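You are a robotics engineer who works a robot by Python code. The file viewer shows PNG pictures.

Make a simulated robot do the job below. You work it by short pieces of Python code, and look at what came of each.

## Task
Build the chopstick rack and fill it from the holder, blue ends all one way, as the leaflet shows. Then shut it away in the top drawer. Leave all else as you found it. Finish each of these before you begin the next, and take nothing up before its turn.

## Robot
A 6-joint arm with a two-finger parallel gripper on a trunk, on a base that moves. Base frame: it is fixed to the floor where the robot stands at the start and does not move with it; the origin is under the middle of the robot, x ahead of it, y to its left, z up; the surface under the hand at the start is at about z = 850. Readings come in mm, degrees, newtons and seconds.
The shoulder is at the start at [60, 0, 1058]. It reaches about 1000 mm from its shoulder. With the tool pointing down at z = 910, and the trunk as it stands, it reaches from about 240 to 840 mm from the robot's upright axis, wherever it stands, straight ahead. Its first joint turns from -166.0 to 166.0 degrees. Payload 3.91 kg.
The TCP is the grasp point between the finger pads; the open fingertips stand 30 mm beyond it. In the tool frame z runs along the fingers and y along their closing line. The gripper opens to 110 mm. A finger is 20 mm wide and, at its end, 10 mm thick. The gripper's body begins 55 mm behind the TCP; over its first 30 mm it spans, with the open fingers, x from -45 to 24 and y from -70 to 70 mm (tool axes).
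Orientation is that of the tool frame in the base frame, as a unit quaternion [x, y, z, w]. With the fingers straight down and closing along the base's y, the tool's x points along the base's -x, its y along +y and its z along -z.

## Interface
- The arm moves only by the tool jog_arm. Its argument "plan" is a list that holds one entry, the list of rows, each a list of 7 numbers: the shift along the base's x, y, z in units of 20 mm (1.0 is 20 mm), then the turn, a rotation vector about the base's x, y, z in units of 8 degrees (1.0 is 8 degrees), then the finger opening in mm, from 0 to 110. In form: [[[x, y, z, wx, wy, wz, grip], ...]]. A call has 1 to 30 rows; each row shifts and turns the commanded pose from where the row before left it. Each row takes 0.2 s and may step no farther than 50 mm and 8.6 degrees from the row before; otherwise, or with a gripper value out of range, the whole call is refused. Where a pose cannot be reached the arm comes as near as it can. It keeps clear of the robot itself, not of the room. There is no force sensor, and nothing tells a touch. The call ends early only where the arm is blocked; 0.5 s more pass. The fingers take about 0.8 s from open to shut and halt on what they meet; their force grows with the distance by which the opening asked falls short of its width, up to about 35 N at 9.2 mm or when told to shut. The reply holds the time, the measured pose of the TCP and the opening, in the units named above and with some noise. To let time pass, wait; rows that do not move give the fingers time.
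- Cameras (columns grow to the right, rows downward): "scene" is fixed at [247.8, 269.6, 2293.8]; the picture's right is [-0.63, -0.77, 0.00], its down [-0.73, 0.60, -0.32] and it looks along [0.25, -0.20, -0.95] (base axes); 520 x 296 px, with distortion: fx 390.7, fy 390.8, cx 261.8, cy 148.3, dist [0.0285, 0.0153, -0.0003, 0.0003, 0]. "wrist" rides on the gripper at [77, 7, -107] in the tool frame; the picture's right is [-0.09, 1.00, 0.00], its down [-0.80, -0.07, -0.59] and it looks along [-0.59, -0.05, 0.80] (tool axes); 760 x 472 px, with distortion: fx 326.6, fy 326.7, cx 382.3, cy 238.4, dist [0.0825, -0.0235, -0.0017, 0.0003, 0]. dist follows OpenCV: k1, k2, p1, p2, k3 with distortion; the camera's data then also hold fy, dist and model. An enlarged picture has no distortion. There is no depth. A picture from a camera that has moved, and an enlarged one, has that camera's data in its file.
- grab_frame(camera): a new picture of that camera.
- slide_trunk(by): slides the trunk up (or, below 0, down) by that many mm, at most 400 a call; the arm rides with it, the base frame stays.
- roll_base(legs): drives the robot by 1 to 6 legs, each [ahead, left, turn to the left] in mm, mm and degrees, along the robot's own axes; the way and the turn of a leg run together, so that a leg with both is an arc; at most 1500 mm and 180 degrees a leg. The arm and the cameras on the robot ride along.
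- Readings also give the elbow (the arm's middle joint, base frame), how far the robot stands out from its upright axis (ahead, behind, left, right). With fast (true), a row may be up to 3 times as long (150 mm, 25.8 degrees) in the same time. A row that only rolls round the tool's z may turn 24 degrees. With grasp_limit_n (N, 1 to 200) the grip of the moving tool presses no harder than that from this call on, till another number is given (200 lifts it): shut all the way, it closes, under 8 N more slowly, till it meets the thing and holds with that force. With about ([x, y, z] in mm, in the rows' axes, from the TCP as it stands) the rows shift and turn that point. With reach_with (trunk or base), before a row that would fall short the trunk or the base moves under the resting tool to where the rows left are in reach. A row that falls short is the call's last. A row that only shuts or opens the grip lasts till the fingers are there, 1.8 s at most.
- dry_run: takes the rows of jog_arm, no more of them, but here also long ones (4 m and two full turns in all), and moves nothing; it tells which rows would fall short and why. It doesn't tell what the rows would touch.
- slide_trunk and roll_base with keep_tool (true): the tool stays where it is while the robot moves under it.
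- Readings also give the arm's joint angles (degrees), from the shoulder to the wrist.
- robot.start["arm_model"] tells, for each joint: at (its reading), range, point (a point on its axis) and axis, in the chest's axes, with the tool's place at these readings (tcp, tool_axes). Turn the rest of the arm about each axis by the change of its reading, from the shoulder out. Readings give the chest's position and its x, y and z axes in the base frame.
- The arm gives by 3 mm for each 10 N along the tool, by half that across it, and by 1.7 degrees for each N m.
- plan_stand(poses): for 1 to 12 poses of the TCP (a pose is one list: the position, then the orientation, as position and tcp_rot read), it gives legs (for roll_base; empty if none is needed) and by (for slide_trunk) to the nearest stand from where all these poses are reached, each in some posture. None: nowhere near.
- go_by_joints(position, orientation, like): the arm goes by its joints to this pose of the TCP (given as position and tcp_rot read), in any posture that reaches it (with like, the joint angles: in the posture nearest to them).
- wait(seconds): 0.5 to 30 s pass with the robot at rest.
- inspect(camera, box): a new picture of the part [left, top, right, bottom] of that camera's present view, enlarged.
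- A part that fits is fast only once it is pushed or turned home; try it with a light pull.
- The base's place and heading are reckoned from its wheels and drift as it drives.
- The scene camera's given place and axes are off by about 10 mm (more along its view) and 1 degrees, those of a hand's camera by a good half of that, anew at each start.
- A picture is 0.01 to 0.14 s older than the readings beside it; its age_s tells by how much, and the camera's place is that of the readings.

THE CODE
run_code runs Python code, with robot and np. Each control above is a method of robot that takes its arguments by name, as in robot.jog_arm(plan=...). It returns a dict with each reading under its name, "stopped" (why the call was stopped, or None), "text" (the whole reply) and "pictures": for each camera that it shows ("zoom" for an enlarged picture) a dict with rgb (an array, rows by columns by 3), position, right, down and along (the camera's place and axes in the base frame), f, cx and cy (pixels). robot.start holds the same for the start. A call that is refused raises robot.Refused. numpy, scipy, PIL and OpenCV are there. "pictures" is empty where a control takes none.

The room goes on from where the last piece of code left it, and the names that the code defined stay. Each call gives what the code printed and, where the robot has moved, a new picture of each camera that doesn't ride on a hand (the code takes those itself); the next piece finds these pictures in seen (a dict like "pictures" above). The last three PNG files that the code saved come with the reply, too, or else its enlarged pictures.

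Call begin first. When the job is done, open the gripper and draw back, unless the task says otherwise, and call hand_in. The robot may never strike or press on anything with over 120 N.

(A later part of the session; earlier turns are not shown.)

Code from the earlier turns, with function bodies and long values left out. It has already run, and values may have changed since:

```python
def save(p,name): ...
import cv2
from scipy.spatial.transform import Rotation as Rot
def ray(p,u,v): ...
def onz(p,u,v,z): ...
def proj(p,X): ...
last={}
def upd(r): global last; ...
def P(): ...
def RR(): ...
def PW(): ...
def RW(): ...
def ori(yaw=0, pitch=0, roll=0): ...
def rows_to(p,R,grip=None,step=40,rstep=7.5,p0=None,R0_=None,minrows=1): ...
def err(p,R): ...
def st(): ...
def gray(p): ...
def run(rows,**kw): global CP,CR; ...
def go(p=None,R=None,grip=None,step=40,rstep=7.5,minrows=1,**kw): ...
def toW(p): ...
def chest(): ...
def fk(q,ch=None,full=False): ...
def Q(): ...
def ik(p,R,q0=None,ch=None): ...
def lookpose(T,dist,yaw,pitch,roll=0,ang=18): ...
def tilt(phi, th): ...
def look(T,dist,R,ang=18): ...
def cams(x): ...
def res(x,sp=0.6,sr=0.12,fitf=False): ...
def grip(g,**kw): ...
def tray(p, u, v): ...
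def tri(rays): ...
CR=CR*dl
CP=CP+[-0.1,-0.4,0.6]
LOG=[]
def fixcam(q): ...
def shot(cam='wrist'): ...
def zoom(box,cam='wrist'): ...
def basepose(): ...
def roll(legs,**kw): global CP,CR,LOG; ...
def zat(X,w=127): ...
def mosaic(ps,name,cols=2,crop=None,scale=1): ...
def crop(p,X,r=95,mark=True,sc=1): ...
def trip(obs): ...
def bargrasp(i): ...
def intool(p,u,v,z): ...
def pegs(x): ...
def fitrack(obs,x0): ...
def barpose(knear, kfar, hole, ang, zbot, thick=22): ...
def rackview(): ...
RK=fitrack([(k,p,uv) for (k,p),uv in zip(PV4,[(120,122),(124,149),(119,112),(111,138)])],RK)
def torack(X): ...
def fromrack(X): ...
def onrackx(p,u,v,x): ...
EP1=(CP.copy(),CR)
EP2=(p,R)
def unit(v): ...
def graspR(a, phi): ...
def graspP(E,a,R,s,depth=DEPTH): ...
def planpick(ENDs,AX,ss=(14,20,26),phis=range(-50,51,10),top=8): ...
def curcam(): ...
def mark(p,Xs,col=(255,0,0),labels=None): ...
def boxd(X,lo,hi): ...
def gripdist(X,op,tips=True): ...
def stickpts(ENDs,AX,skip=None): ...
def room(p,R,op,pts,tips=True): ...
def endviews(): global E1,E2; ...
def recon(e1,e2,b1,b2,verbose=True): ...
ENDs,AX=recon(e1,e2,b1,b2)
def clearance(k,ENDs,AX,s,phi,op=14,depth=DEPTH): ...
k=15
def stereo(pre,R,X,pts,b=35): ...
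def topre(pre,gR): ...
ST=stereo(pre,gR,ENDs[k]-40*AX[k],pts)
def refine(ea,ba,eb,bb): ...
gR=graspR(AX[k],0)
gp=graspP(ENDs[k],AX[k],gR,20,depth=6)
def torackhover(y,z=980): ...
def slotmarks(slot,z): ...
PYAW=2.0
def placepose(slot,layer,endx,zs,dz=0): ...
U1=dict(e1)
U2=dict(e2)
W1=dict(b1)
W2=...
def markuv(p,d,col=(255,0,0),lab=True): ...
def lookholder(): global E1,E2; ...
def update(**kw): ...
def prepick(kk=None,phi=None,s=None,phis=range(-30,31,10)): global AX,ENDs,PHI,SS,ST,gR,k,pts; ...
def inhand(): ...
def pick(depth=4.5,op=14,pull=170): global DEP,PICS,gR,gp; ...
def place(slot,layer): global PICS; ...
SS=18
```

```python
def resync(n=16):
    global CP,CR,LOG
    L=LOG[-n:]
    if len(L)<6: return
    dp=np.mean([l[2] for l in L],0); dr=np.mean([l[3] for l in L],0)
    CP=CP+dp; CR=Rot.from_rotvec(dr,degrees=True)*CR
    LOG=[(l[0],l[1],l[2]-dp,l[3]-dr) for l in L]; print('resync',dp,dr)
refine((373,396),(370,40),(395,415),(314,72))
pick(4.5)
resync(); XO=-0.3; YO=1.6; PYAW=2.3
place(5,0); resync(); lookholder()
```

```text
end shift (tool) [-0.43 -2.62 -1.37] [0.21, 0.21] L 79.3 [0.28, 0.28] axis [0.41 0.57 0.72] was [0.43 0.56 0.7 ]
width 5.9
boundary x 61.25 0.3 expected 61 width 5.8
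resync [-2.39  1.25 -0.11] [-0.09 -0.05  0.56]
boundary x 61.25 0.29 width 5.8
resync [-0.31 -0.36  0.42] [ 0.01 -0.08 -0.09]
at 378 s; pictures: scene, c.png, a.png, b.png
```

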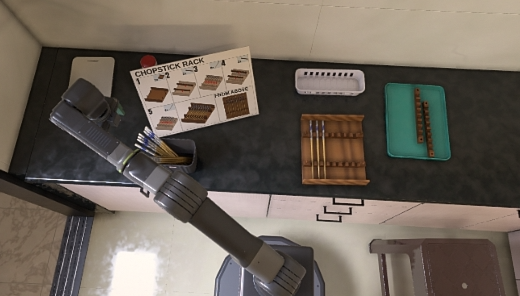

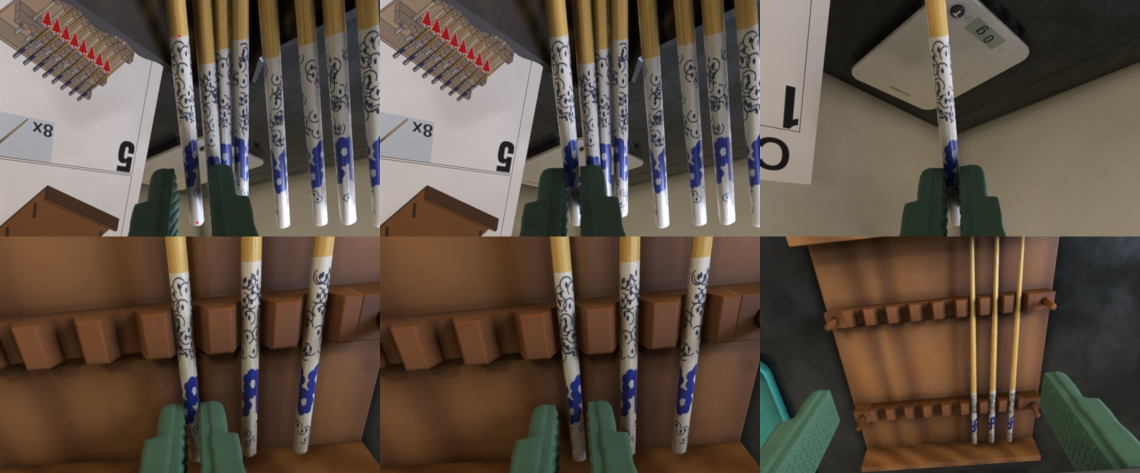

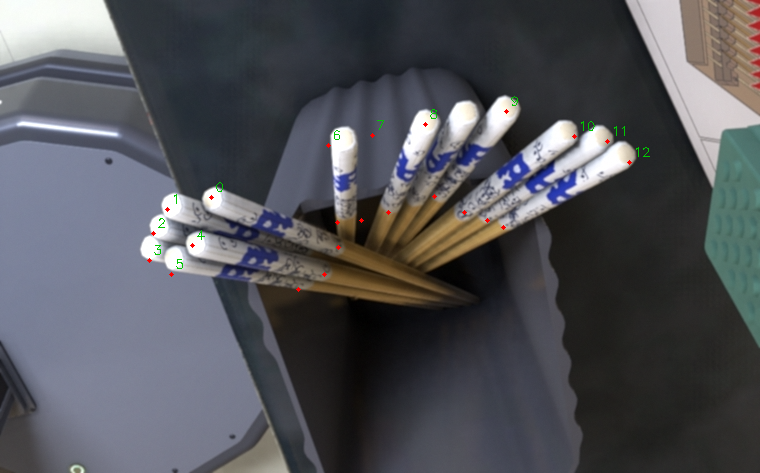

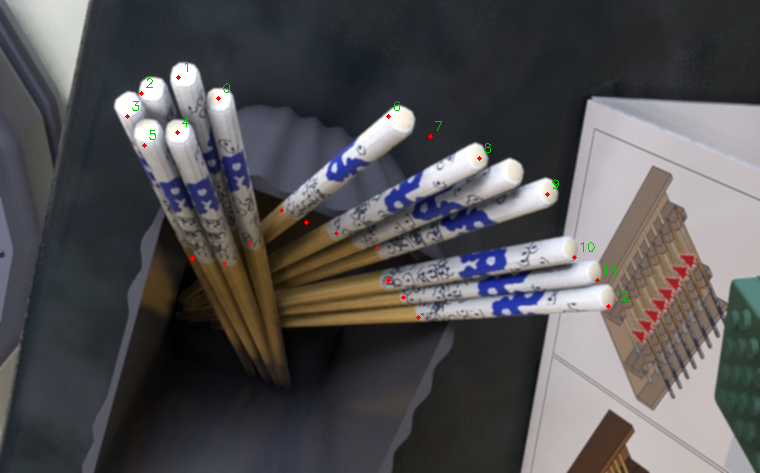

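```python
update(k0=[(213,199),(220,99),(338,246),(251,245)],k1=[(172,204),(185,73)],k2=[(160,226),(153,88)],k3=[(151,248),(128,103)],k4=[(197,243),(180,130),(328,271),(225,263)],k5=[(175,259),(147,130),(299,278),(200,259)],
k6=[(344,139),(401,118),(346,219),(285,211)],k7=[(425,121),(476,155),(392,212),(332,230)],k8=[(465,112),(511,170),(415,203),(356,240)],k9=[(507,107),(547,190),(437,196),(379,250)],k10=[(567,132),(568,248),(458,211),(383,279)],k11=[(600,137),(593,272),(484,218),(400,294)],k12=[(624,153),(607,296),(502,224),(417,313)])
ENDs,AX=recon(U1,U2,W1,W2); planpick(ENDs,AX,phis=range(-60,61,10),top=13);
```

```text
0 [ 395.13  779.09 1019.7 ] 0.19 [-0.24  0.67  0.7 ] 86.9 0.24
1 [ 385.86  784.08 1027.24] 0.2
2 [ 379.42  777.32 1024.49] 0.27
3 [ 374.75  772.05 1025.47] 0.44
4 [ 388.11  770.64 1026.52] 0.29 [-0.24  0.63  0.74] 92.8 0.15
5 [ 380.72  768.15 1027.71] 0.45 [-0.24  0.63  0.74] 84.9 1.4
6 [ 436.35  793.96 1035.64] 0.25 [0.16 0.65 0.74] 82.6 1.15
7 [ 457.05  791.43 1031.82] 0.05 [0.24 0.66 0.71] 77.3 1.29
8 [ 467.19  790.45 1029.9 ] 0.09 [0.26 0.65 0.72] 79.1 0.62
9 [ 477.65  789.12 1030.22] 0.05 [0.29 0.63 0.72] 80.3 0.03
10 [ 492.11  775.19 1023.21] 0.17 [0.4  0.58 0.71] 80.8 0.26
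11 [ 500.09  772.75 1026.29] 0.19 [0.4  0.58 0.71] 82.5 0.64
12 [ 504.61  769.78 1032.06] 0.05 [0.39 0.57 0.72] 80.2 0.21
[(2.2, 12.0, 3.2, 20.0, 50.0), (1.7, 6.0, 2.3, 14.0, -20.0), (-0.2, 11.0, 1.0, 20.0, 60.0), (-1.5, 10.0, -0.3, 20.0, 60.0), (-3.2, 7.0, -2.9, 14.0, -10.0), (-3.4, 5.0, -2.8, 20.0, -30.0), (-3.5, 9.0, -3.5, 20.0, 0.0), (-3.5, 8.0, -3.5, 20.0, 0.0), (-3.5, 4.0, -3.5, 20.0, 0.0), (-3.5, 3.0, -3.5, 20.0, 0.0), (-3.5, 2.0, -3.5, 20.0, 0.0), (-3.5, 1.0, -3.5, 20.0, 0.0), (-3.5, 0.0, -3.5, 20.0, 0.0)]
at 378 s; pictures: none, as the robot has not moved
```

```python
LC=np.array([[531,780,850],[655,387,851],[795,428,1110],[670,826,1112.]])
LP=np.array([(1-b)*((1-a)*LC[0]+a*LC[1])+b*((1-a)*LC[3]+a*LC[2]) for a in np.linspace(0,1,28) for b in np.linspace(0,1,20)])
Q0=np.array([-45,32,80,30,50,-50.])
def armcheck(p,R,q0=Q0):
    q,e=ik(p,R,q0=q0); _,_,J=fk(q,full=True)
    arm=np.vstack([J[2]+t*(J[4]-J[2]) for t in np.linspace(0,1,8)]+[J[4]+t*(J[5]-J[4]) for t in (0.5,1)])
    da=np.min(np.linalg.norm(arm[:,None]-LP[None],axis=2)); dg=gripdist(R.inv().apply(LP-p),14).min()
    return q,round(e,1),round(da),round(dg)
def options(ks,phis,s=18,depth=3.5):
    for kk in ks:
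        for ph in phis:
            c=clearance(kk,ENDs,AX,s,ph,depth=depth)
            if c<-2.5: continue
            R=graspR(AX[kk],ph); p=graspP(ENDs[kk],AX[kk],R,s)
            A=armcheck(p-R.apply([0,0,45]),R); B=armcheck(p+170*AX[kk],R,A[0])
            print(kk,ph,'clr',round(c,1),'pre',A[0].round(),A[1:],'out',B[0].round(),B[1:])
options([12,6,5,0,4],range(-60,61,15))
```

```text
12 15 clr -0.4 pre [-38.  35.  79.  50.  36. -57.] (np.float64(0.0), 253, 129) out [-44.  46.  46.  31.  49. -30.] (np.float64(0.0), 207, 94)
12 30 clr 1.2 pre [-31.  41.  70.  59.  56. -67.] (np.float64(0.0), 209, 104) out [-39.  51.  37.  47.  64. -40.] (np.float64(0.0), 175, 70)
12 45 clr 2.9 pre [-27.  49.  60.  64.  75. -69.] (np.float64(0.0), 159, 67) out [-35.  58.  26.  59.  80. -43.] (np.float64(0.0), 139, 43)
12 60 clr 3.6 pre [-25.  59.  48.  68.  92. -68.] (np.float64(0.0), 103, 27) out [-32.  68.  11.  70.  94. -40.] (np.float64(0.0), 100, 20)
6 -30 clr -0.4 pre [ -54.   29.   91.  115.  -14. -131.] (np.float64(0.0), 360, 198) out [ -54.   37.   63.  152.  -29. -169.] (np.float64(0.0), 337, 198)
6 -15 clr 1.0 pre [-57.  29. 100. -14.   1.   2.] (np.float64(1.5), 336, 189) out [-61.  38.  67.  -8.  26.  -3.] (np.float64(0.0), 313, 196)
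6 0 clr -1.8 pre [-45.  30.  85.  49.  30. -67.] (np.float64(0.0), 302, 179) out [-54.  39.  57.  25.  40. -34.] (np.float64(0.0), 283, 174)
6 15 clr -1.6 pre [-38.  36.  76.  56.  51. -75.] (np.float64(0.0), 257, 156) out [-48.  44.  48.  42.  58. -47.] (np.float64(0.0), 248, 147)
at 378 s; pictures: none, as the robot has not moved
```

```python
prepick(12,phi=38,s=18)
```

```text
[(1.7, 6.0, 2.3, 14.0, -20.0), (0.4, 12.0, 1.0, 20.0, 30.0), (-3.2, 7.0, -2.9, 14.0, -10.0), (-3.4, 5.0, -2.8, 20.0, -30.0), (-3.5, 11.0, -3.5, 20.0, 0.0)]
k 12 s 18 phi 38 back 45 [ 504.61  769.78 1032.06] [0.39 0.57 0.72] q [-31.81  48.11  63.78  63.13  62.55 -68.87] 0.0
at 389 s; pictures: scene, a.png, b.png
```

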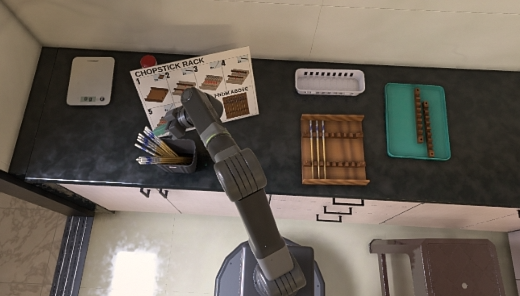

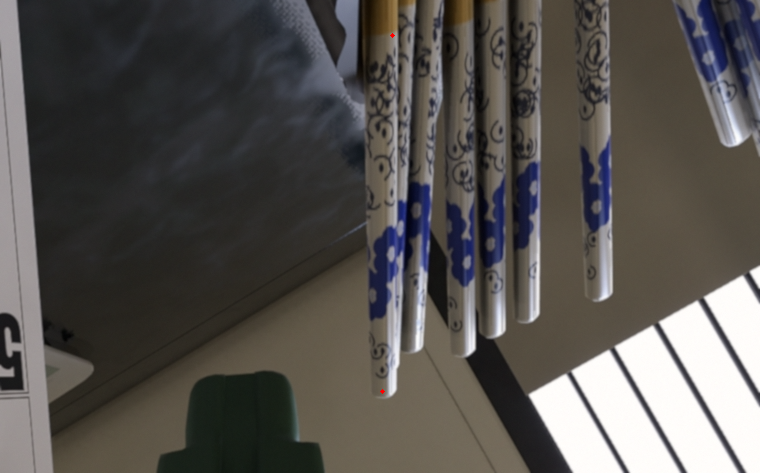

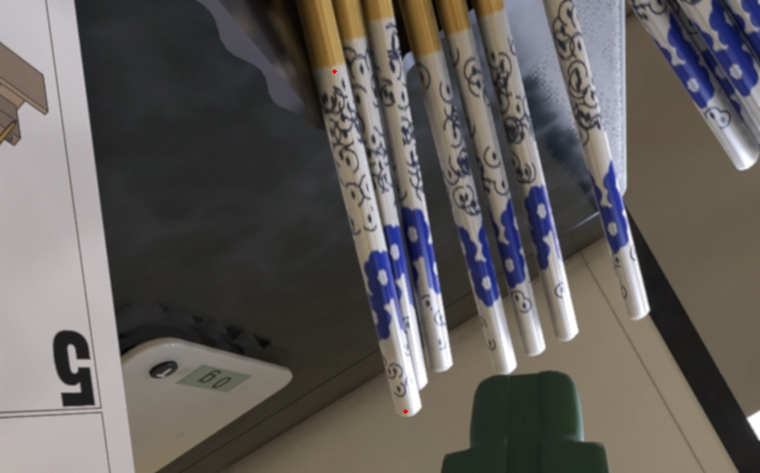

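```python
refine((384,392),(381,33),(407,411),(329,66))
pick(4.0,pull=155); resync()
place(4,0); resync(); lookholder()
```

```text
end shift (tool) [-0.29  0.48  0.1 ] [0.21, 0.21] L 79.9 [0.17, 0.17] axis [0.38 0.54 0.75] was [0.39 0.57 0.72]
width 5.8
boundary x 61.75 0.29 expected 61 width 5.8
resync [-0.09 -0.04  0.34] [-0.1   0.02  0.02]
boundary x 61.75 0.27 width 5.8
resync [-0.41 -0.18  0.12] [ 0.04 -0.05  0.13]
at 423 s; pictures: scene, c.png, a.png, b.png
```

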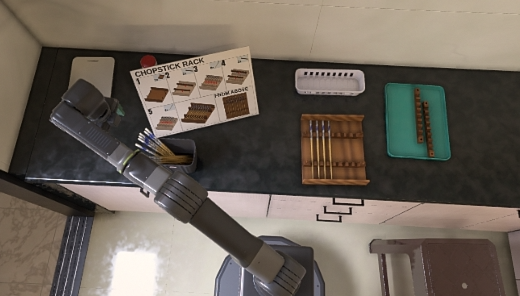

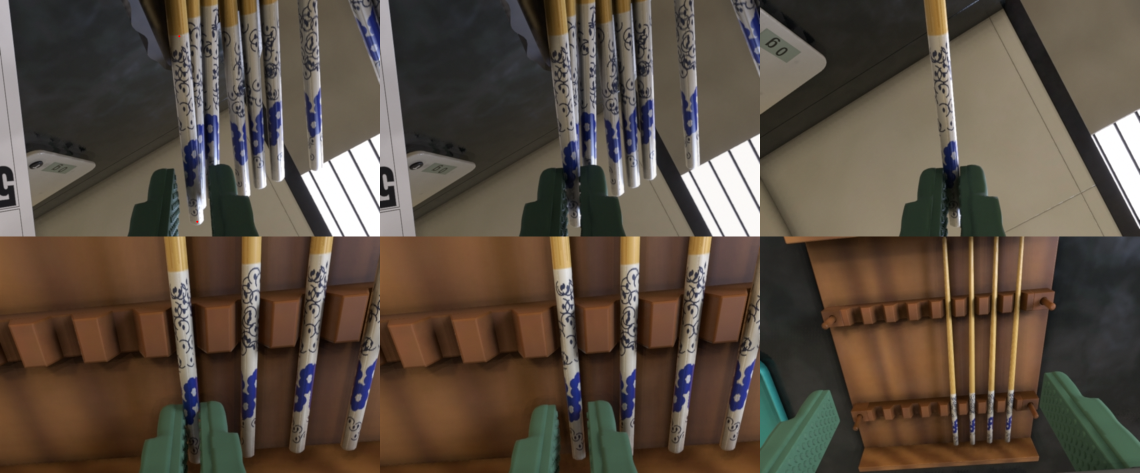

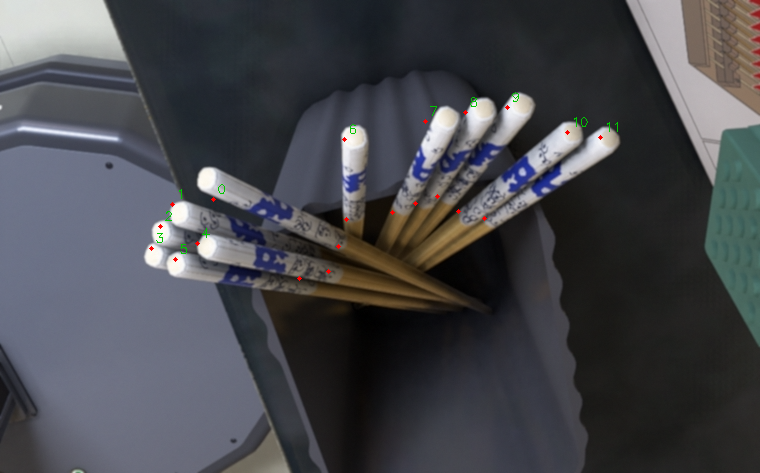

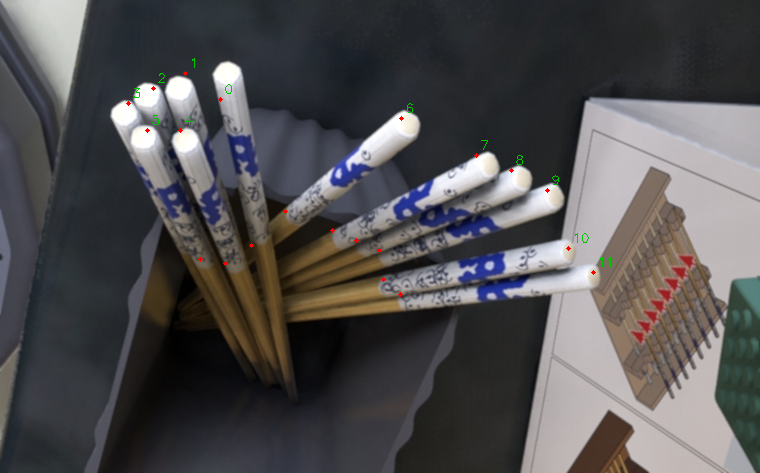

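```python
update(k0=[(208,179),(227,73),(345,245),(259,241)],k1=[(182,213),(179,87)],k2=[(162,231),(147,94)],k3=[(155,254),(124,111)],k4=[(208,247),(186,139),(340,274),(234,268)],k5=[(177,264),(144,136),(313,288),(203,265)],
k6=[(355,137),(407,124),(356,219),(292,216)],k7=[(447,118),(486,165),(402,210),(339,241)],k8=[(483,109),(520,178),(422,204),(363,247)],k9=[(523,104),(552,196),(444,196),(384,256)],k10=[(571,133),(566,251),(467,215),(384,287)],k11=[(609,138),(592,276),(488,222),(402,301)])
ENDs,AX=recon(U1,U2,W1,W2,False); options([11,0,4,5],range(-60,61,15))
prepick(11,phi=38,s=18)
```

```text
11 45 clr -0.9 pre [-28.  49.  61.  62.  73. -65.] (np.float64(0.0), 161, 65) out [-35.  60.  25.  56.  79. -39.] (np.float64(0.0), 124, 29)
11 60 clr 1.0 pre [-25.  58.  50.  67.  90. -65.] (np.float64(0.0), 107, 28) out [-33.  69.  11.  69.  93. -37.] (np.float64(0.0), 85, 5)
4 30 clr -2.3 pre [-36.  55.  45.  49. 102. -88.] (np.float64(0.0), 146, 71) out [-48.  53.  33.  54. 102. -69.] (np.float64(0.0), 231, 155)
[(4.4, 6.0, 5.0, 14.0, -20.0), (-3.3, 4.0, -2.6, 14.0, 30.0), (-3.5, 11.0, -3.5, 20.0, 0.0), (-3.5, 10.0, -3.5, 20.0, 0.0), (-3.5, 9.0, -3.5, 20.0, 0.0)]
k 11 s 18 phi 38 back 45 [ 502.91  769.43 1020.64] [0.44 0.6  0.67] q [-32.79  48.03  64.55  60.58  60.87 -63.85] 0.0
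at 433 s; pictures: scene, a.png, b.png
```

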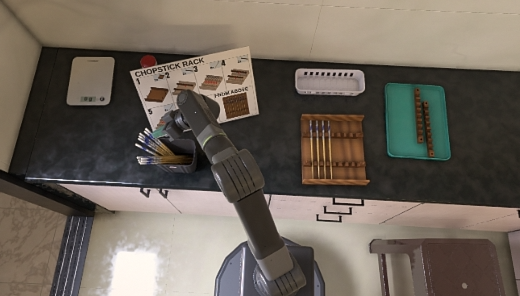

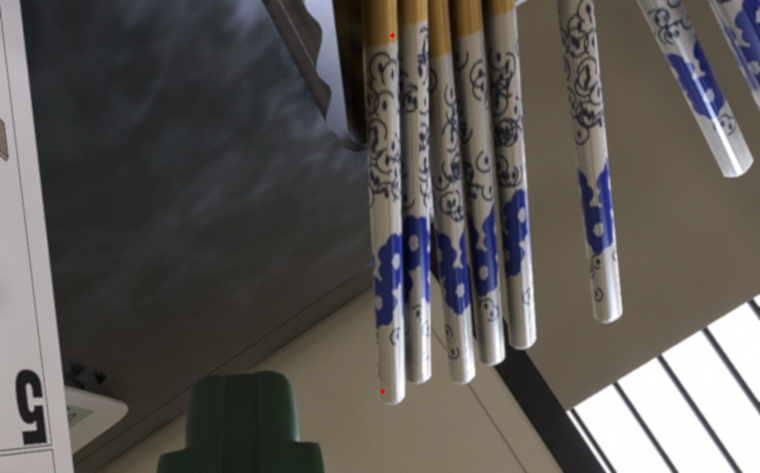

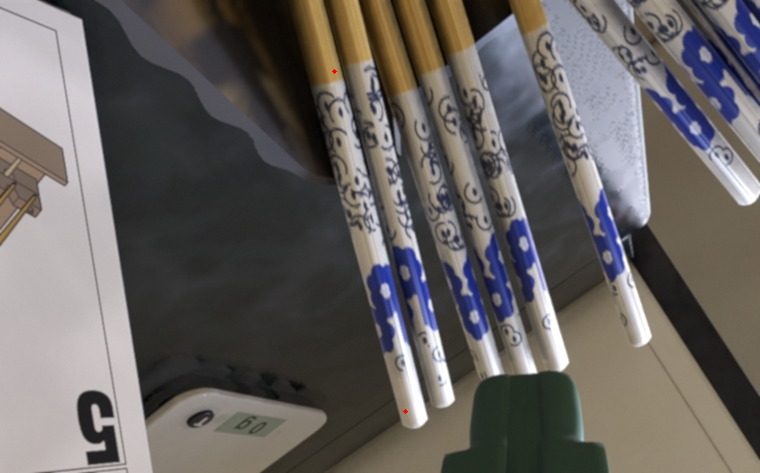

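```python
def setst(j,ea,ba,eb,bb):
    E,e=trip([(ST[0],ea),(ST[1],eb)]); B,e2_=trip([(ST[0],ba),(ST[1],bb)]); ENDs[j]=E; AX[j]=unit(E-B)
    print(j,'rel',gR.inv().apply(E-ENDs[k]),e[0],'L',round(np.linalg.norm(E-B),1))
refine((392,399),(382,44),(415,424),(327,84))
setst(10,(419,378),(414,23),(442,402),(358,62))
def scan(phis,ss=(12,18),depth=3.5,op=13):
    for s_ in ss: print('s',s_,[(ph,round(float(clearance(k,{j:ENDs[j] for j in GOOD},AX,s_,ph,op=op,depth=depth)),1)) for ph in phis])
GOOD=[11,10]; scan(range(20,66,5))
for ph in (40,45,50,55):
    R=graspR(AX[k],ph); p=graspP(ENDs[k],AX[k],R,16); print(ph,armcheck(p-R.apply([0,0,45]),R)[1:],armcheck(p+40*AX[k],R)[1:])
```

```text
end shift (tool) [-2.47  2.4  -1.77] [0.6, 0.6] L 79.9 [0.44, 0.44] axis [0.4  0.59 0.7 ] was [0.44 0.6  0.67]
10 rel [3.71 7.59 3.91] 0.43 L 79.1
s 12 [(20, -3.5), (25, -3.5), (30, -3.5), (35, -3.5), (40, -2.9), (45, -2.3), (50, -1.7), (55, -1.1), (60, -0.5), (65, 0.1)]
s 18 [(20, -3.5), (25, -3.5), (30, -3.5), (35, -3.5), (40, -3.0), (45, -2.4), (50, -1.8), (55, -1.2), (60, -0.6), (65, 0.0)]
40 (np.float64(0.0), 173, 76) (np.float64(0.0), 154, 57)
45 (np.float64(0.0), 156, 64) (np.float64(0.0), 141, 49)
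50 (np.float64(0.0), 138, 52) (np.float64(0.0), 127, 41)
55 (np.float64(0.0), 121, 41) (np.float64(0.0), 113, 34)
at 433 s; pictures: none, as the robot has not moved
```

```python
def pick(depth=4.5,op=14,pull=160,unroll=None):
    global gR,gp,DEP,PICS
    DEP=depth; gR=graspR(AX[k],PHI); gp=graspP(ENDs[k],AX[k],gR,SS,depth=depth)
    go(gp-gR.apply([0,0,45]),gR,op); go(gp-gR.apply([0,0,15]),step=15); go(gp,step=4); upd(robot.wait(seconds=0.5))
    a=mark(zoom([190,0,570,236]),[ENDs[k],ENDs[k]-79*AX[k]])
    w=grip(0,grasp_limit_n=20); b=zoom([190,0,570,236]); print('width',w); PICS=[a,b]
    mosaic(PICS,'a.png',scale=0.7)
    assert 4.5<w<7.2
    go(gp+40*AX[k],step=8)
    R2=gR if unroll is None else graspR(AX[k],unroll)
    go(graspP(ENDs[k],AX[k],R2,SS,depth=depth)+pull*AX[k],R2,step=15); upd(robot.wait(seconds=0.5))
    c,bx,sc=inhand(); print('boundary x',bx,round(sc,2),'expected',79-SS,'width',last['grip_width']); PICS.append(c)
    mosaic(PICS,'a.png',3,scale=0.5)
    assert 4.5<last['grip_width']<7.2
    for D in (U1,U2,W1,W2): D.pop(k,None)
PHI=48; SS=16
pick(3.7,op=13,unroll=20); resync()
place(3,0); resync(); lookholder()
```

```text
width 6.0
boundary x 64.0 0.29 expected 63 width 5.6
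resync [-0.77  0.87  0.17] [ 0.06  0.15 -0.1 ]
boundary x 64.0 0.29 width 5.6
resync [ 0.46  0.24 -0.21] [0.1  0.03 0.16]
at 470 s; pictures: scene, c.png, a.png, b.png
```

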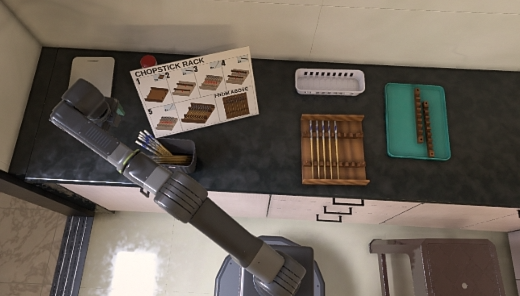

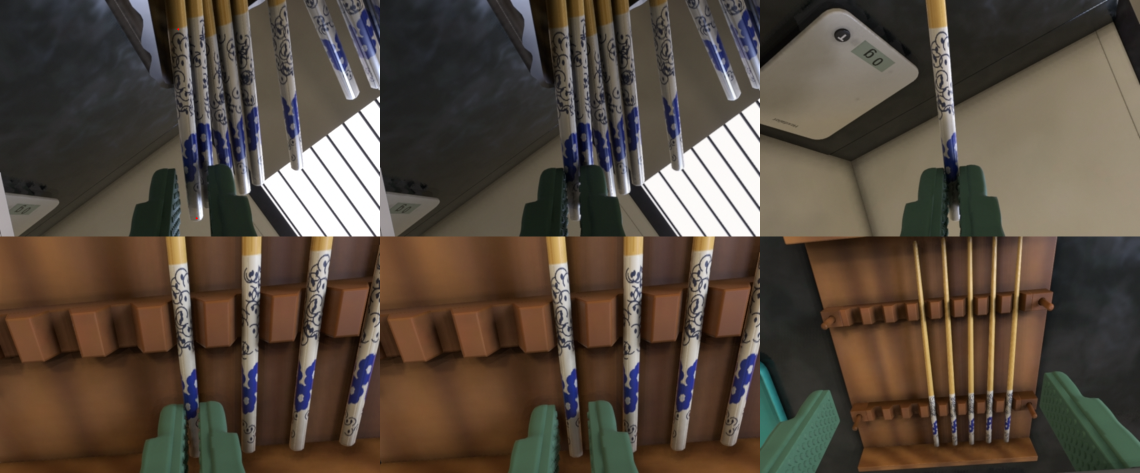

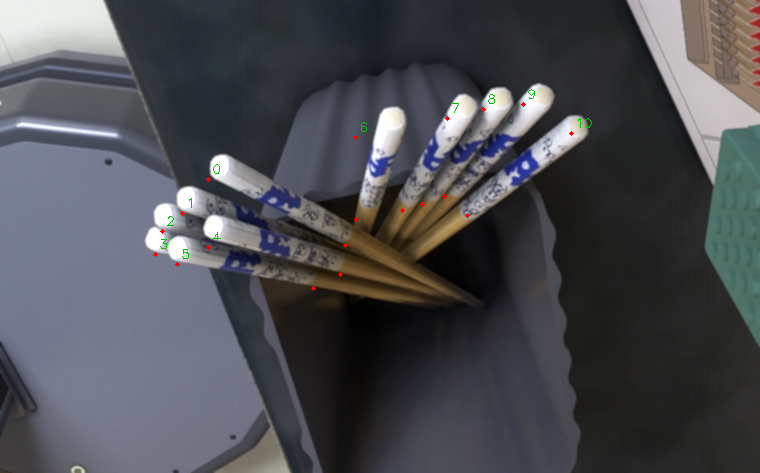

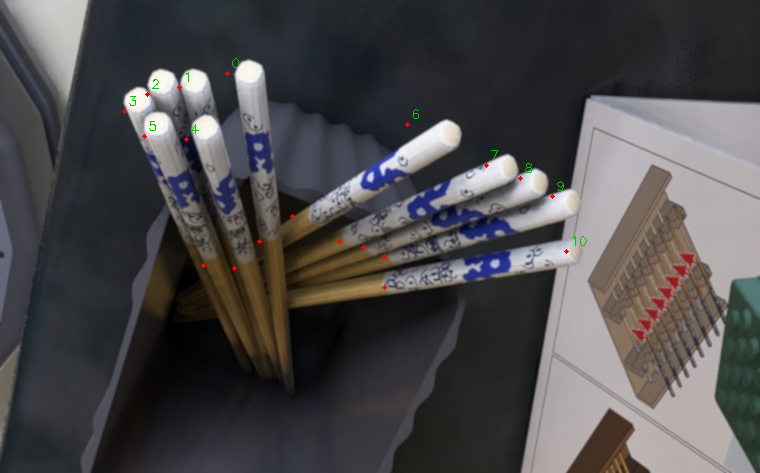

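```python
update(k0=[(221,166),(249,71),(352,236),(269,238)],k1=[(188,198),(194,81)],k2=[(164,215),(161,81)],k3=[(156,238),(137,99)],k4=[(214,228),(207,127),(342,264),(241,262)],k5=[(179,248),(157,124),(313,276),(208,258)],
k6=[(393,119),(449,133),(371,208),(312,215)],k7=[(465,105),(506,167),(408,204),(344,236)],k8=[(500,98),(536,181),(427,197),(368,244)],k9=[(541,95),(570,202),(450,192),(389,254)],k10=[(577,127),(572,251),(467,213),(386,286)])
ENDs,AX=recon(U1,U2,W1,W2); options([10,6,0,4,5],range(-45,61,15))
```

```text
0 [ 399.98  787.22 1017.83] 0.26 [-0.25  0.71  0.67] 88.5 0.66
1 [ 387.98  780.4  1017.89] 0.26
2 [ 380.57  778.51 1020.84] 0.24
3 [ 376.16  772.75 1021.91] 0.25
4 [ 394.04  773.4  1025.71] 0.19 [-0.23  0.64  0.73] 93.8 0.29
5 [ 382.39  769.76 1025.33] 0.23 [-0.24  0.64  0.73] 90.9 0.0
6 [ 449.22  793.47 1030.21] 0.09 [0.22 0.65 0.73] 80.8 1.31
7 [ 467.75  788.72 1021.87] 0.01 [0.3  0.66 0.69] 79.4 1.0
8 [ 476.88  787.76 1020.65] 0.06 [0.35 0.66 0.67] 75.3 0.3
9 [ 487.23  786.18 1021.67] 0.03 [0.37 0.63 0.69] 78.3 0.12
10 [ 495.58  773.03 1017.34] 0.15 [0.41 0.6  0.69] 80.9 0.14
10 30 clr 0.3 pre [-32.  42.  70.  57.  56. -64.] (np.float64(0.0), 207, 101) out [-40.  53.  36.  45.  65. -38.] (np.float64(0.0), 164, 61)
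10 45 clr 2.7 pre [-28.  50.  60.  62.  75. -68.] (np.float64(0.0), 157, 64) out [-36.  60.  25.  58.  80. -42.] (np.float64(0.0), 126, 34)
10 60 clr 4.7 pre [-26.  59.  48.  67.  91. -67.] (np.float64(0.0), 100, 23) out [-33.  70.  10.  69.  94. -39.] (np.float64(0.0), 86, 10)
6 -15 clr 2.9 pre [-55.  31. 101. -42.   2.  31.] (np.float64(11.8), 328, 180) out [-60.  40.  65. -15.  28.   5.] (np.float64(0.0), 297, 175)
6 0 clr -1.2 pre [-47.  31.  85.  43.  26. -57.] (np.float64(0.0), 299, 170) out [-54.  41.  56.  20.  39. -27.] (np.float64(0.0), 268, 160)
6 15 clr -2.2 pre [-39.  36.  76.  54.  48. -70.] (np.float64(0.0), 256, 154) out [-48.  45.  47.  39.  56. -43.] (np.float64(0.0), 235, 132)
at 470 s; pictures: none, as the robot has not moved
```

```python
prepick(10,phi=38,s=18)
```

```text
[(3.5, 6.0, 4.1, 14.0, -20.0), (-0.8, 10.0, -0.2, 20.0, 30.0), (-3.4, 4.0, -3.0, 20.0, 20.0), (-3.5, 9.0, -3.5, 20.0, 0.0), (-3.5, 8.0, -3.5, 20.0, 0.0)]
k 10 s 18 phi 38 back 45 [ 495.58  773.03 1017.34] [0.41 0.6  0.69] q [-32.83  48.91  64.03  61.37  62.49 -66.87] 0.0
at 481 s; pictures: scene, a.png, b.png
```

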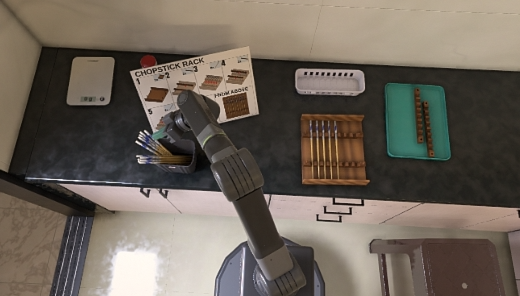

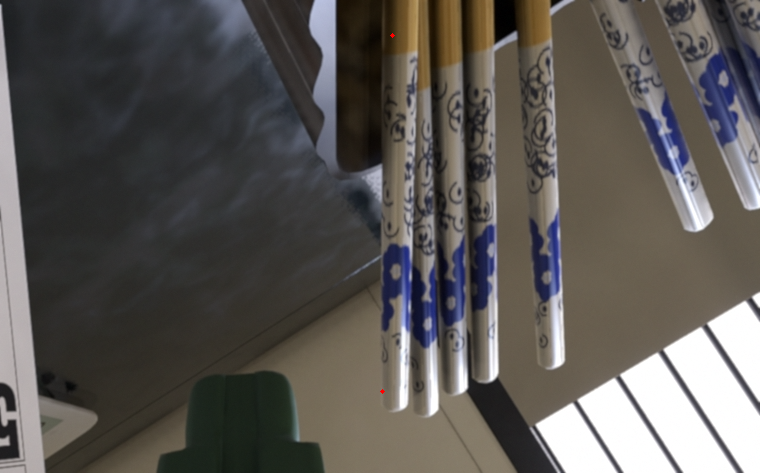

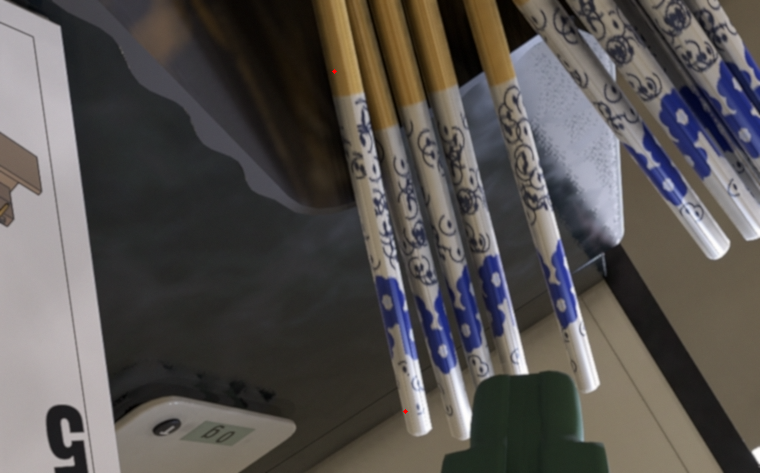

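```python
refine((396,407),(401,53),(419,430),(349,96))
setst(9,(426,412),(417,88),(461,435),(384,128))
GOOD=[10,9]; scan(range(20,66,5))
```

```text
end shift (tool) [-4.14  3.34 -2.71] [0.36, 0.36] L 79.2 [0.76, 0.76] axis [0.4  0.58 0.71] was [0.41 0.6  0.69]
9 rel [-6.9   9.85  8.1 ] 0.53 L 78.9
s 12 [(20, -2.1), (25, -1.2), (30, -0.4), (35, 0.4), (40, 1.1), (45, 1.7), (50, 2.3), (55, 2.9), (60, 3.5), (65, 4.2)]
s 18 [(20, -2.1), (25, -1.2), (30, -0.4), (35, 0.3), (40, 1.0), (45, 1.6), (50, 2.2), (55, 2.8), (60, 3.4), (65, 4.1)]
at 481 s; pictures: none, as the robot has not moved
```

```python
PHI=42; SS=17
pick(3.8,op=13,unroll=20); resync()
place(2,0); resync(); lookholder()
```

```text
width 6.2
boundary x 63.0 0.28 expected 62 width 6.1
resync [-0.8   0.09  0.58] [-0.12  0.1  -0.01]
boundary x 63.0 0.27 width 6.1
resync [0.   0.44 0.1 ] [ 0.02 -0.05  0.07]
at 516 s; pictures: scene, c.png, a.png, b.png
```

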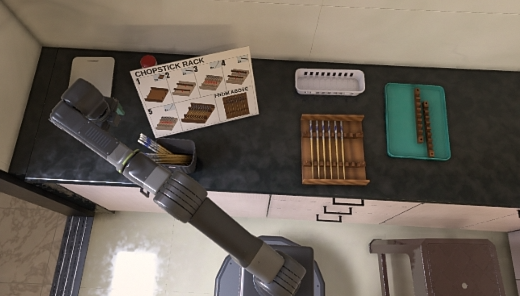

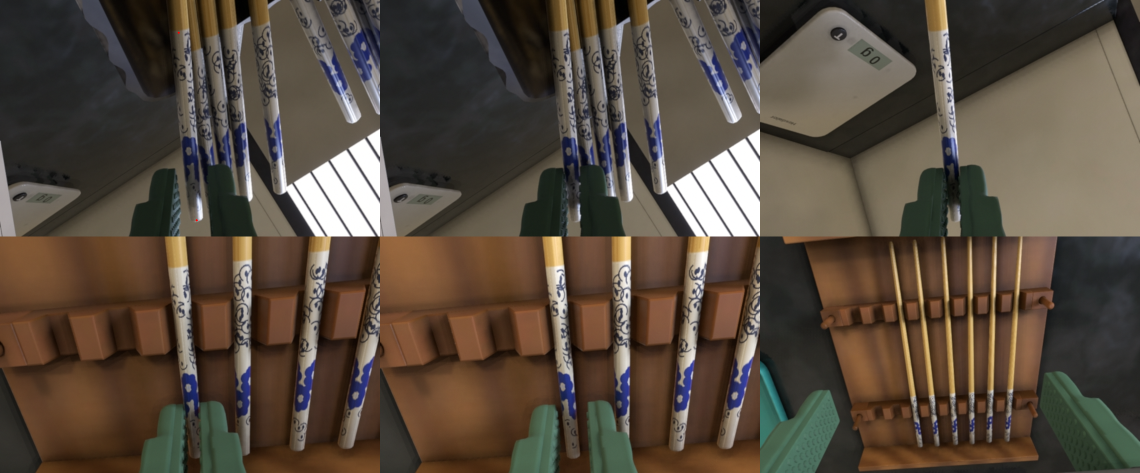

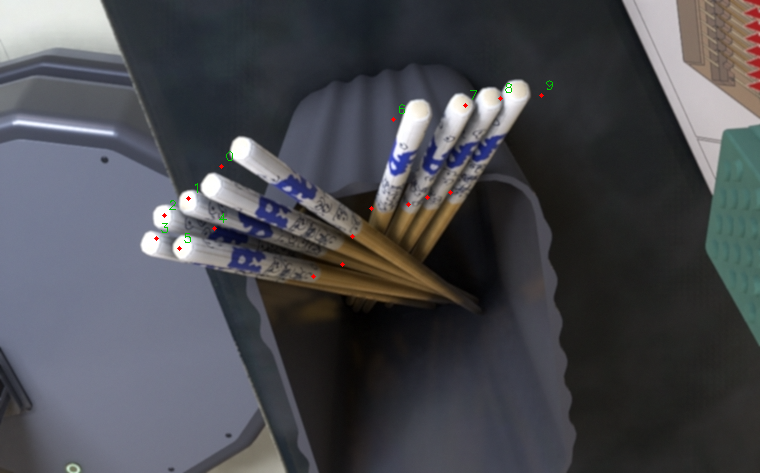

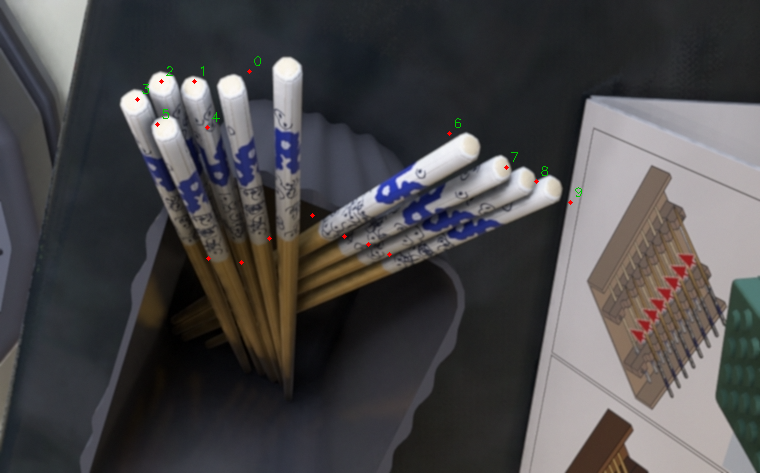

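```python
update(k0=[(242,149),(288,68),(356,228),(288,239)],k4=[(213,185),(232,86),(339,246),(260,243)],k1=[(189,201),(195,88)],k2=[(164,216),(162,83)],k3=[(150,242),(134,101)],k5=[(184,246),(166,128),(317,273),(222,262)],
k6=[(419,110),(469,146),(382,208),(325,230)],k7=[(460,104),(500,167),(409,208),(342,247)],k8=[(490,98),(524,179),(428,203),(366,255)],k9=[(518,91),(550,187),(453,198),(387,266)])
ENDs,AX=recon(U1,U2,W1,W2); options([9,6,0,5],range(-45,61,15))
```

```text
0 [ 408.37  792.65 1023.41] 0.03 [-0.21  0.73  0.65] 82.6 0.74
1 [ 388.44  779.54 1018.88] 0.16
2 [ 380.89  778.6  1021.95] 0.08
3 [ 375.71  773.73 1026.15] 0.17
4 [ 396.93  783.52 1020.93] 0.01 [-0.27  0.71  0.65] 79.0 0.21
5 [ 384.54  770.33 1026.6 ] 0.14 [-0.29  0.64  0.71] 82.5 1.05
6 [ 456.15  791.06 1023.87] 0.29 [0.27 0.68 0.68] 75.5 0.05
7 [ 466.8   787.78 1019.06] 0.35 [0.28 0.68 0.68] 80.8 0.04
8 [ 474.74  786.33 1016.43] 0.23 [0.33 0.7  0.64] 72.9 0.45
9 [ 482.03  786.73 1016.97] 0.04 [0.29 0.69 0.66] 77.8 0.56
9 60 clr -1.4 pre [-28.  65.  36.  64. 102. -63.] (np.float64(0.0), 66, 0) out [-36.  74.   2.  70. 102. -36.] (np.float64(13.9), 86, 4)
6 -30 clr 1.3 pre [-58.  34. 103. -98.  23.  91.] (np.float64(0.0), 346, 181) out [-63.  45.  65. -49.  36.  39.] (np.float64(0.0), 305, 161)
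6 -15 clr -0.3 pre [-53.  32. 102. -72.   5.  61.] (np.float64(0.0), 327, 173) out [-60.  43.  61. -17.  34.   8.] (np.float64(0.0), 282, 159)
0 30 clr -2.3 pre [-38.  56.  42.  46.  99. -79.] (np.float64(0.0), 150, 73) out [-50.  59.  22.  50. 101. -58.] (np.float64(0.0), 219, 143)
5 0 clr -2.1 pre [-38.  37.  73.  49.  65. -96.] (np.float64(0.0), 260, 163) out [-53.  37.  59.  43.  65. -72.] (np.float64(0.0), 319, 232)
at 516 s; pictures: none, as the robot has not moved
```

```python
def detail(kk,phis,s=15,depth=3.5,op=12.5):
    out=[]
    for ph in phis:
        R=graspR(AX[kk],ph); p=graspP(ENDs[kk],AX[kk],R,s,depth); X=R.inv().apply(stickpts(ENDs,AX,kk)-p)
        Y=X.copy(); Y[:,1]=abs(Y[:,1])
        out.append((ph,round(float(boxd(Y,[-10,3,-10],[10,op/2+10,30]).min()-3.4),1),round(float(min(gripdist(X+[0,0,b],op,False).min() for b in (0,20,40))-3.5))))
    print(kk,out)
detail(0,range(20,61,5)); detail(5,range(-30,31,10)); detail(9,range(30,61,5)); detail(6,range(-55,-10,5)); detail(3,range(-70,-20,10))
```

```text
0 [(20, -3.4, 9), (25, -3.2, 7), (30, -2.2, 4), (35, -1.2, 2), (40, -0.2, 0), (45, 0.7, -3), (50, -0.7, -4), (55, -3.4, -4), (60, -2.4, -4)]
5 [(-30, -3.4, 23), (-20, -3.4, 24), (-10, -3.4, 25), (0, -2.6, 26), (10, -2.6, 25), (20, -2.6, 21), (30, -3.4, 16)]
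9 [(30, -3.4, 24), (35, -3.4, 24), (40, -3.4, 25), (45, -3.4, 25), (50, -2.9, 26), (55, -2.5, 26), (60, -2.0, 27)]
6 [(-55, -3.1, -4), (-50, -2.3, -4), (-45, 0.6, -4), (-40, 3.1, -2), (-35, 2.6, 1), (-30, 2.0, 3), (-25, 1.3, 5), (-20, 0.6, 8), (-15, -0.2, 11)]
3 [(-70, -3.2, 26), (-60, -3.4, 25), (-50, -3.4, 23), (-40, -3.4, 22), (-30, -3.4, 21)]
at 516 s; pictures: none, as the robot has not moved
```

```python
c0,A0_=chest()
for dz in (0,-100,-160,-220):
    ch=(c0+[0,0,dz],A0_); print('trunk',dz)
    R=graspR(AX[6],-22); p=graspP(ENDs[6],AX[6],R,16); q=np.array([-55,40,80,-30,40,20.])
    for nm,(pp,RR_) in dict(pre=(p-R.apply([0,35,45]),R),pre2=(p-R.apply([0,-35,45]),R),g=(p,R),out=(p+160*AX[6],R),way=([420,660,1190],ori(60,15)),way2=([470,560,1230],ori(55,25))).items():
        q,e=ik(np.array(pp,float),RR_,q0=q,ch=ch); print('  ',nm,q.round(),round(e,1))
    for pp,RR_ in (EP1,EP2): q,e=ik(pp,RR_,q0=np.array([-58,50,30,0,100,150.]),ch=ch); print('   EP',q.round(),round(e,1))
```

```text
trunk 0
   pre [-50.  31. 103. -92.   9.  79.] 0.0
   pre2 [-58.  33. 103. -97.  15.  89.] 0.0
   g [ -51.   38.   99. -108.   10.   95.] 0.0
   out [-61.  43.  65. -34.  32.  25.] 0.0
   way [-50.  24.  71.   3.  70. -11.] 0.0
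   way2 [-36.  16.  75.   9.  65. -21.] 0.0
   EP [-58.  53.  26.   0. 101. 158.] 0.0
   EP [-57.  45.  40.   0.  96. 123.] 0.0
trunk -100
   pre [-57.  23.  91. -36.  24.  25.] 0.0
   pre2 [-64.  25.  94. -50.  25.  44.] 0.0
   g [-59.  30.  91. -47.  21.  38.] 0.0
   out [-62.  39.  53. -25.  45.  13.] 0.0
   way [-49.  22.  57.   3.  86. -10.] 0.0
   way2 [-36.  16.  60.   8.  80. -19.] 0.0
   EP [-58.  54.   9.  -0. 115. 158.] 13.6
   EP [-57.  47.  20.   0. 113. 123.] 0.0
trunk -160
   pre [-58.  20.  84. -27.  34.  15.] 0.0
   pre2 [-65.  21.  87. -38.  34.  30.] 0.0
   g [-60.  26.  84. -34.  30.  24.] 0.0
   out [-62.  39.  44. -22.  55.   8.] 0.0
   way [-49.  23.  46.   3.  96. -10.] 0.0
   way2 [-36.  17.  49.   8.  90. -17.] 0.0
   EP [-58.  50.   9.  -1. 115. 158.] 42.6
   EP [-58.  44.  17.  -1. 115. 123.] 26.4
trunk -220
   pre [-58.  18.  75. -22.  43.   9.] 0.0
   pre2 [-66.  19.  79. -31.  43.  22.] 0.0
   g [-60.  24.  76. -27.  39.  15.] 0.0
   out [-62.  40.  32. -20.  65.   4.] 0.0
   way [-49.  26.  32.   3. 107.  -9.] 0.0
   way2 [-36.  20.  35.   8. 101. -16.] 0.0
   EP [-59.  47.   7.  -1. 115. 158.] 73.4
   EP [-58.  42.  15.  -1. 115. 123.] 58.3
at 516 s; pictures: none, as the robot has not moved
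```

```python
TR=[0]
def hardsync(n=6,amp=3):
    global CP,CR,LOG
    CP=PW(); CR=RW(); LOG=[]; p0=CP.copy(); R_=CR
    for i in range(n):
        s_=(-1)**i; go(p0+[amp*s_,amp*s_*(1 if i%4<2 else -1),amp*(i%3-1)],Rot.from_rotvec([s_*0.8,0.8*(1 if i%4<2 else -1),0.8*s_],degrees=True)*R_)
    resync(n)
def trunk(to):
    if to==TR[0]: return
    r=upd(robot.slide_trunk(by=to-TR[0],keep_tool=True)); upd(robot.wait(seconds=0.5)); TR[0]=to
    print('trunk',last['trunk travel left (down, up)'],'off',PW()-CP); hardsync(8)
TRW=[0]
def topre(pre,gR):
    go([430,720,1190],ori(-10,0),0)
    go([420,660,1190],ori(60,15),0)
    trunk(TRW[0])
    go(pre-gR.apply([0,0,30])+[0,0,40],gR,0)
TRW[0]=-160
prepick(6,phi=-22,s=16); print(Q())
```

```text
[(0.6, 6.0, 1.4, 14.0, -30.0), (-2.4, 5.0, -2.4, 20.0, 0.0), (-3.5, 9.0, -3.5, 20.0, 0.0), (-3.5, 8.0, -3.5, 20.0, 0.0), (-3.5, 7.0, -3.5, 20.0, 0.0)]
k 6 s 16 phi -22 back 80 [ 456.15  791.06 1023.87] [0.27 0.68 0.68] q [ -51.08   38.17   98.66 -107.66   10.34   95.22] 0.0
trunk [-313.0, 227.0] off [ 0.08  0.76 -0.4 ]
resync [-1.53  0.12  0.91] [0.27 0.02 0.14]
[-67.   17.8  87.6 -36.2  37.3  29.2]
at 537 s; pictures: scene, a.png, b.png
```

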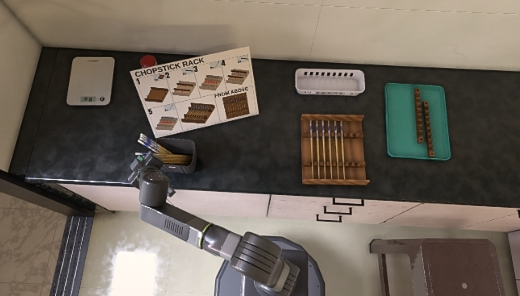

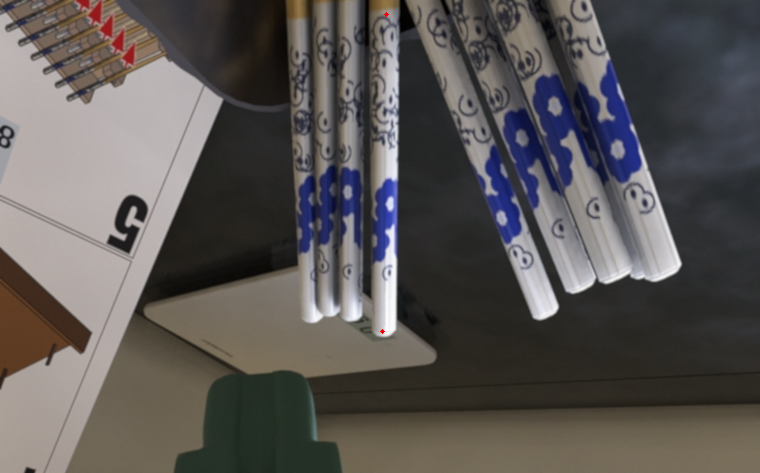

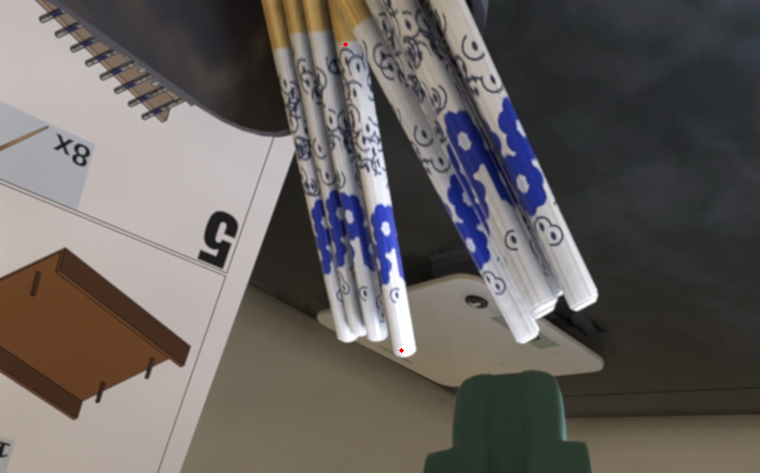

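```python
refine((384,333),(385,8),(404,352),(347,39))
setst(7,(351,317),(352,-1),(376,336),(318,31))
for j,a_,b_ in [(0,(544,313),(527,337)),(5,(664,272),(584,301))]:
    X,e=trip([(ST[0],a_),(ST[1],b_)]); print(j,X-ENDs[j],e); ENDs[j]=X
GOOD=[6,7]; scan(range(-35,-5,5)); detail(6,range(-35,-5,5))
def pathroom(phi,s,depth=3.7):
    R=graspR(AX[k],phi); p=graspP(ENDs[k],AX[k],R,s,depth); P_=stickpts(ENDs,AX,k)
    print('in',[round(room(p-R.apply([0,0,b]),R,13,P_,False)) for b in (80,60,45,30,15,0)],'out',[round(room(p+t*AX[k],R,6,P_,False)) for t in range(0,170,15)])
pathroom(-22,16)
```

```text
end shift (tool) [-0.92  0.58  0.58] [0.0, 0.0] L 80.9 [0.06, 0.06] axis [0.25 0.67 0.7 ] was [0.27 0.68 0.68]
7 rel [ 2.94 -9.18  7.3 ] 0.01 L 80.1
0 [ 0.49  1.72 -1.13] [0.23, 0.23]
5 [-8.83  4.53 -0.63] [0.09, 0.09]
s 12 [(-35, 1.1), (-30, 0.4), (-25, -0.3), (-20, -1.0), (-15, -1.9), (-10, -2.7)]
s 18 [(-35, 0.8), (-30, 0.2), (-25, -0.5), (-20, -1.3), (-15, -2.1), (-10, -2.9)]
6 [(-35, 1.1, 1), (-30, 0.4, 4), (-25, -0.3, 6), (-20, -1.1, 9), (-15, -1.9, 12), (-10, -2.7, 14)]
in [54, 39, 30, 24, 15, 7] out [10, 16, 22, 33, 45, 54, 54, 56, 62, 71, 81, 93]
at 537 s; pictures: none, as the robot has not moved
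```

```python
def torackhover(y,z=980):
    go(CP+[-10,-30,50],step=25)
    go([470,560,1230],ori(55,25))
    trunk(0)
    go([540,250,1130],ori(RK[3],0))
    go(fromrack([100,y,z]),ori(PYAW,0))
PHI=-24; SS=14
pick(3.7,op=13,unroll=-5,pull=155)
place(1,0); resync(); lookholder()
```

```text
width 6.0
boundary x 68.0 0.3 expected 65 width 6.1
trunk [-473.0, 67.0] off [-0.88 -0.09 -0.5 ]
resync [ 0.45 -1.06  1.31] [-0.06 -0.06  0.01]
boundary x 68.0 0.27 width 6.1
resync [ 0.21 -0.35 -0.69] [ 0.11 -0.04  0.03]
at 583 s; pictures: scene, c.png, a.png, b.png
```

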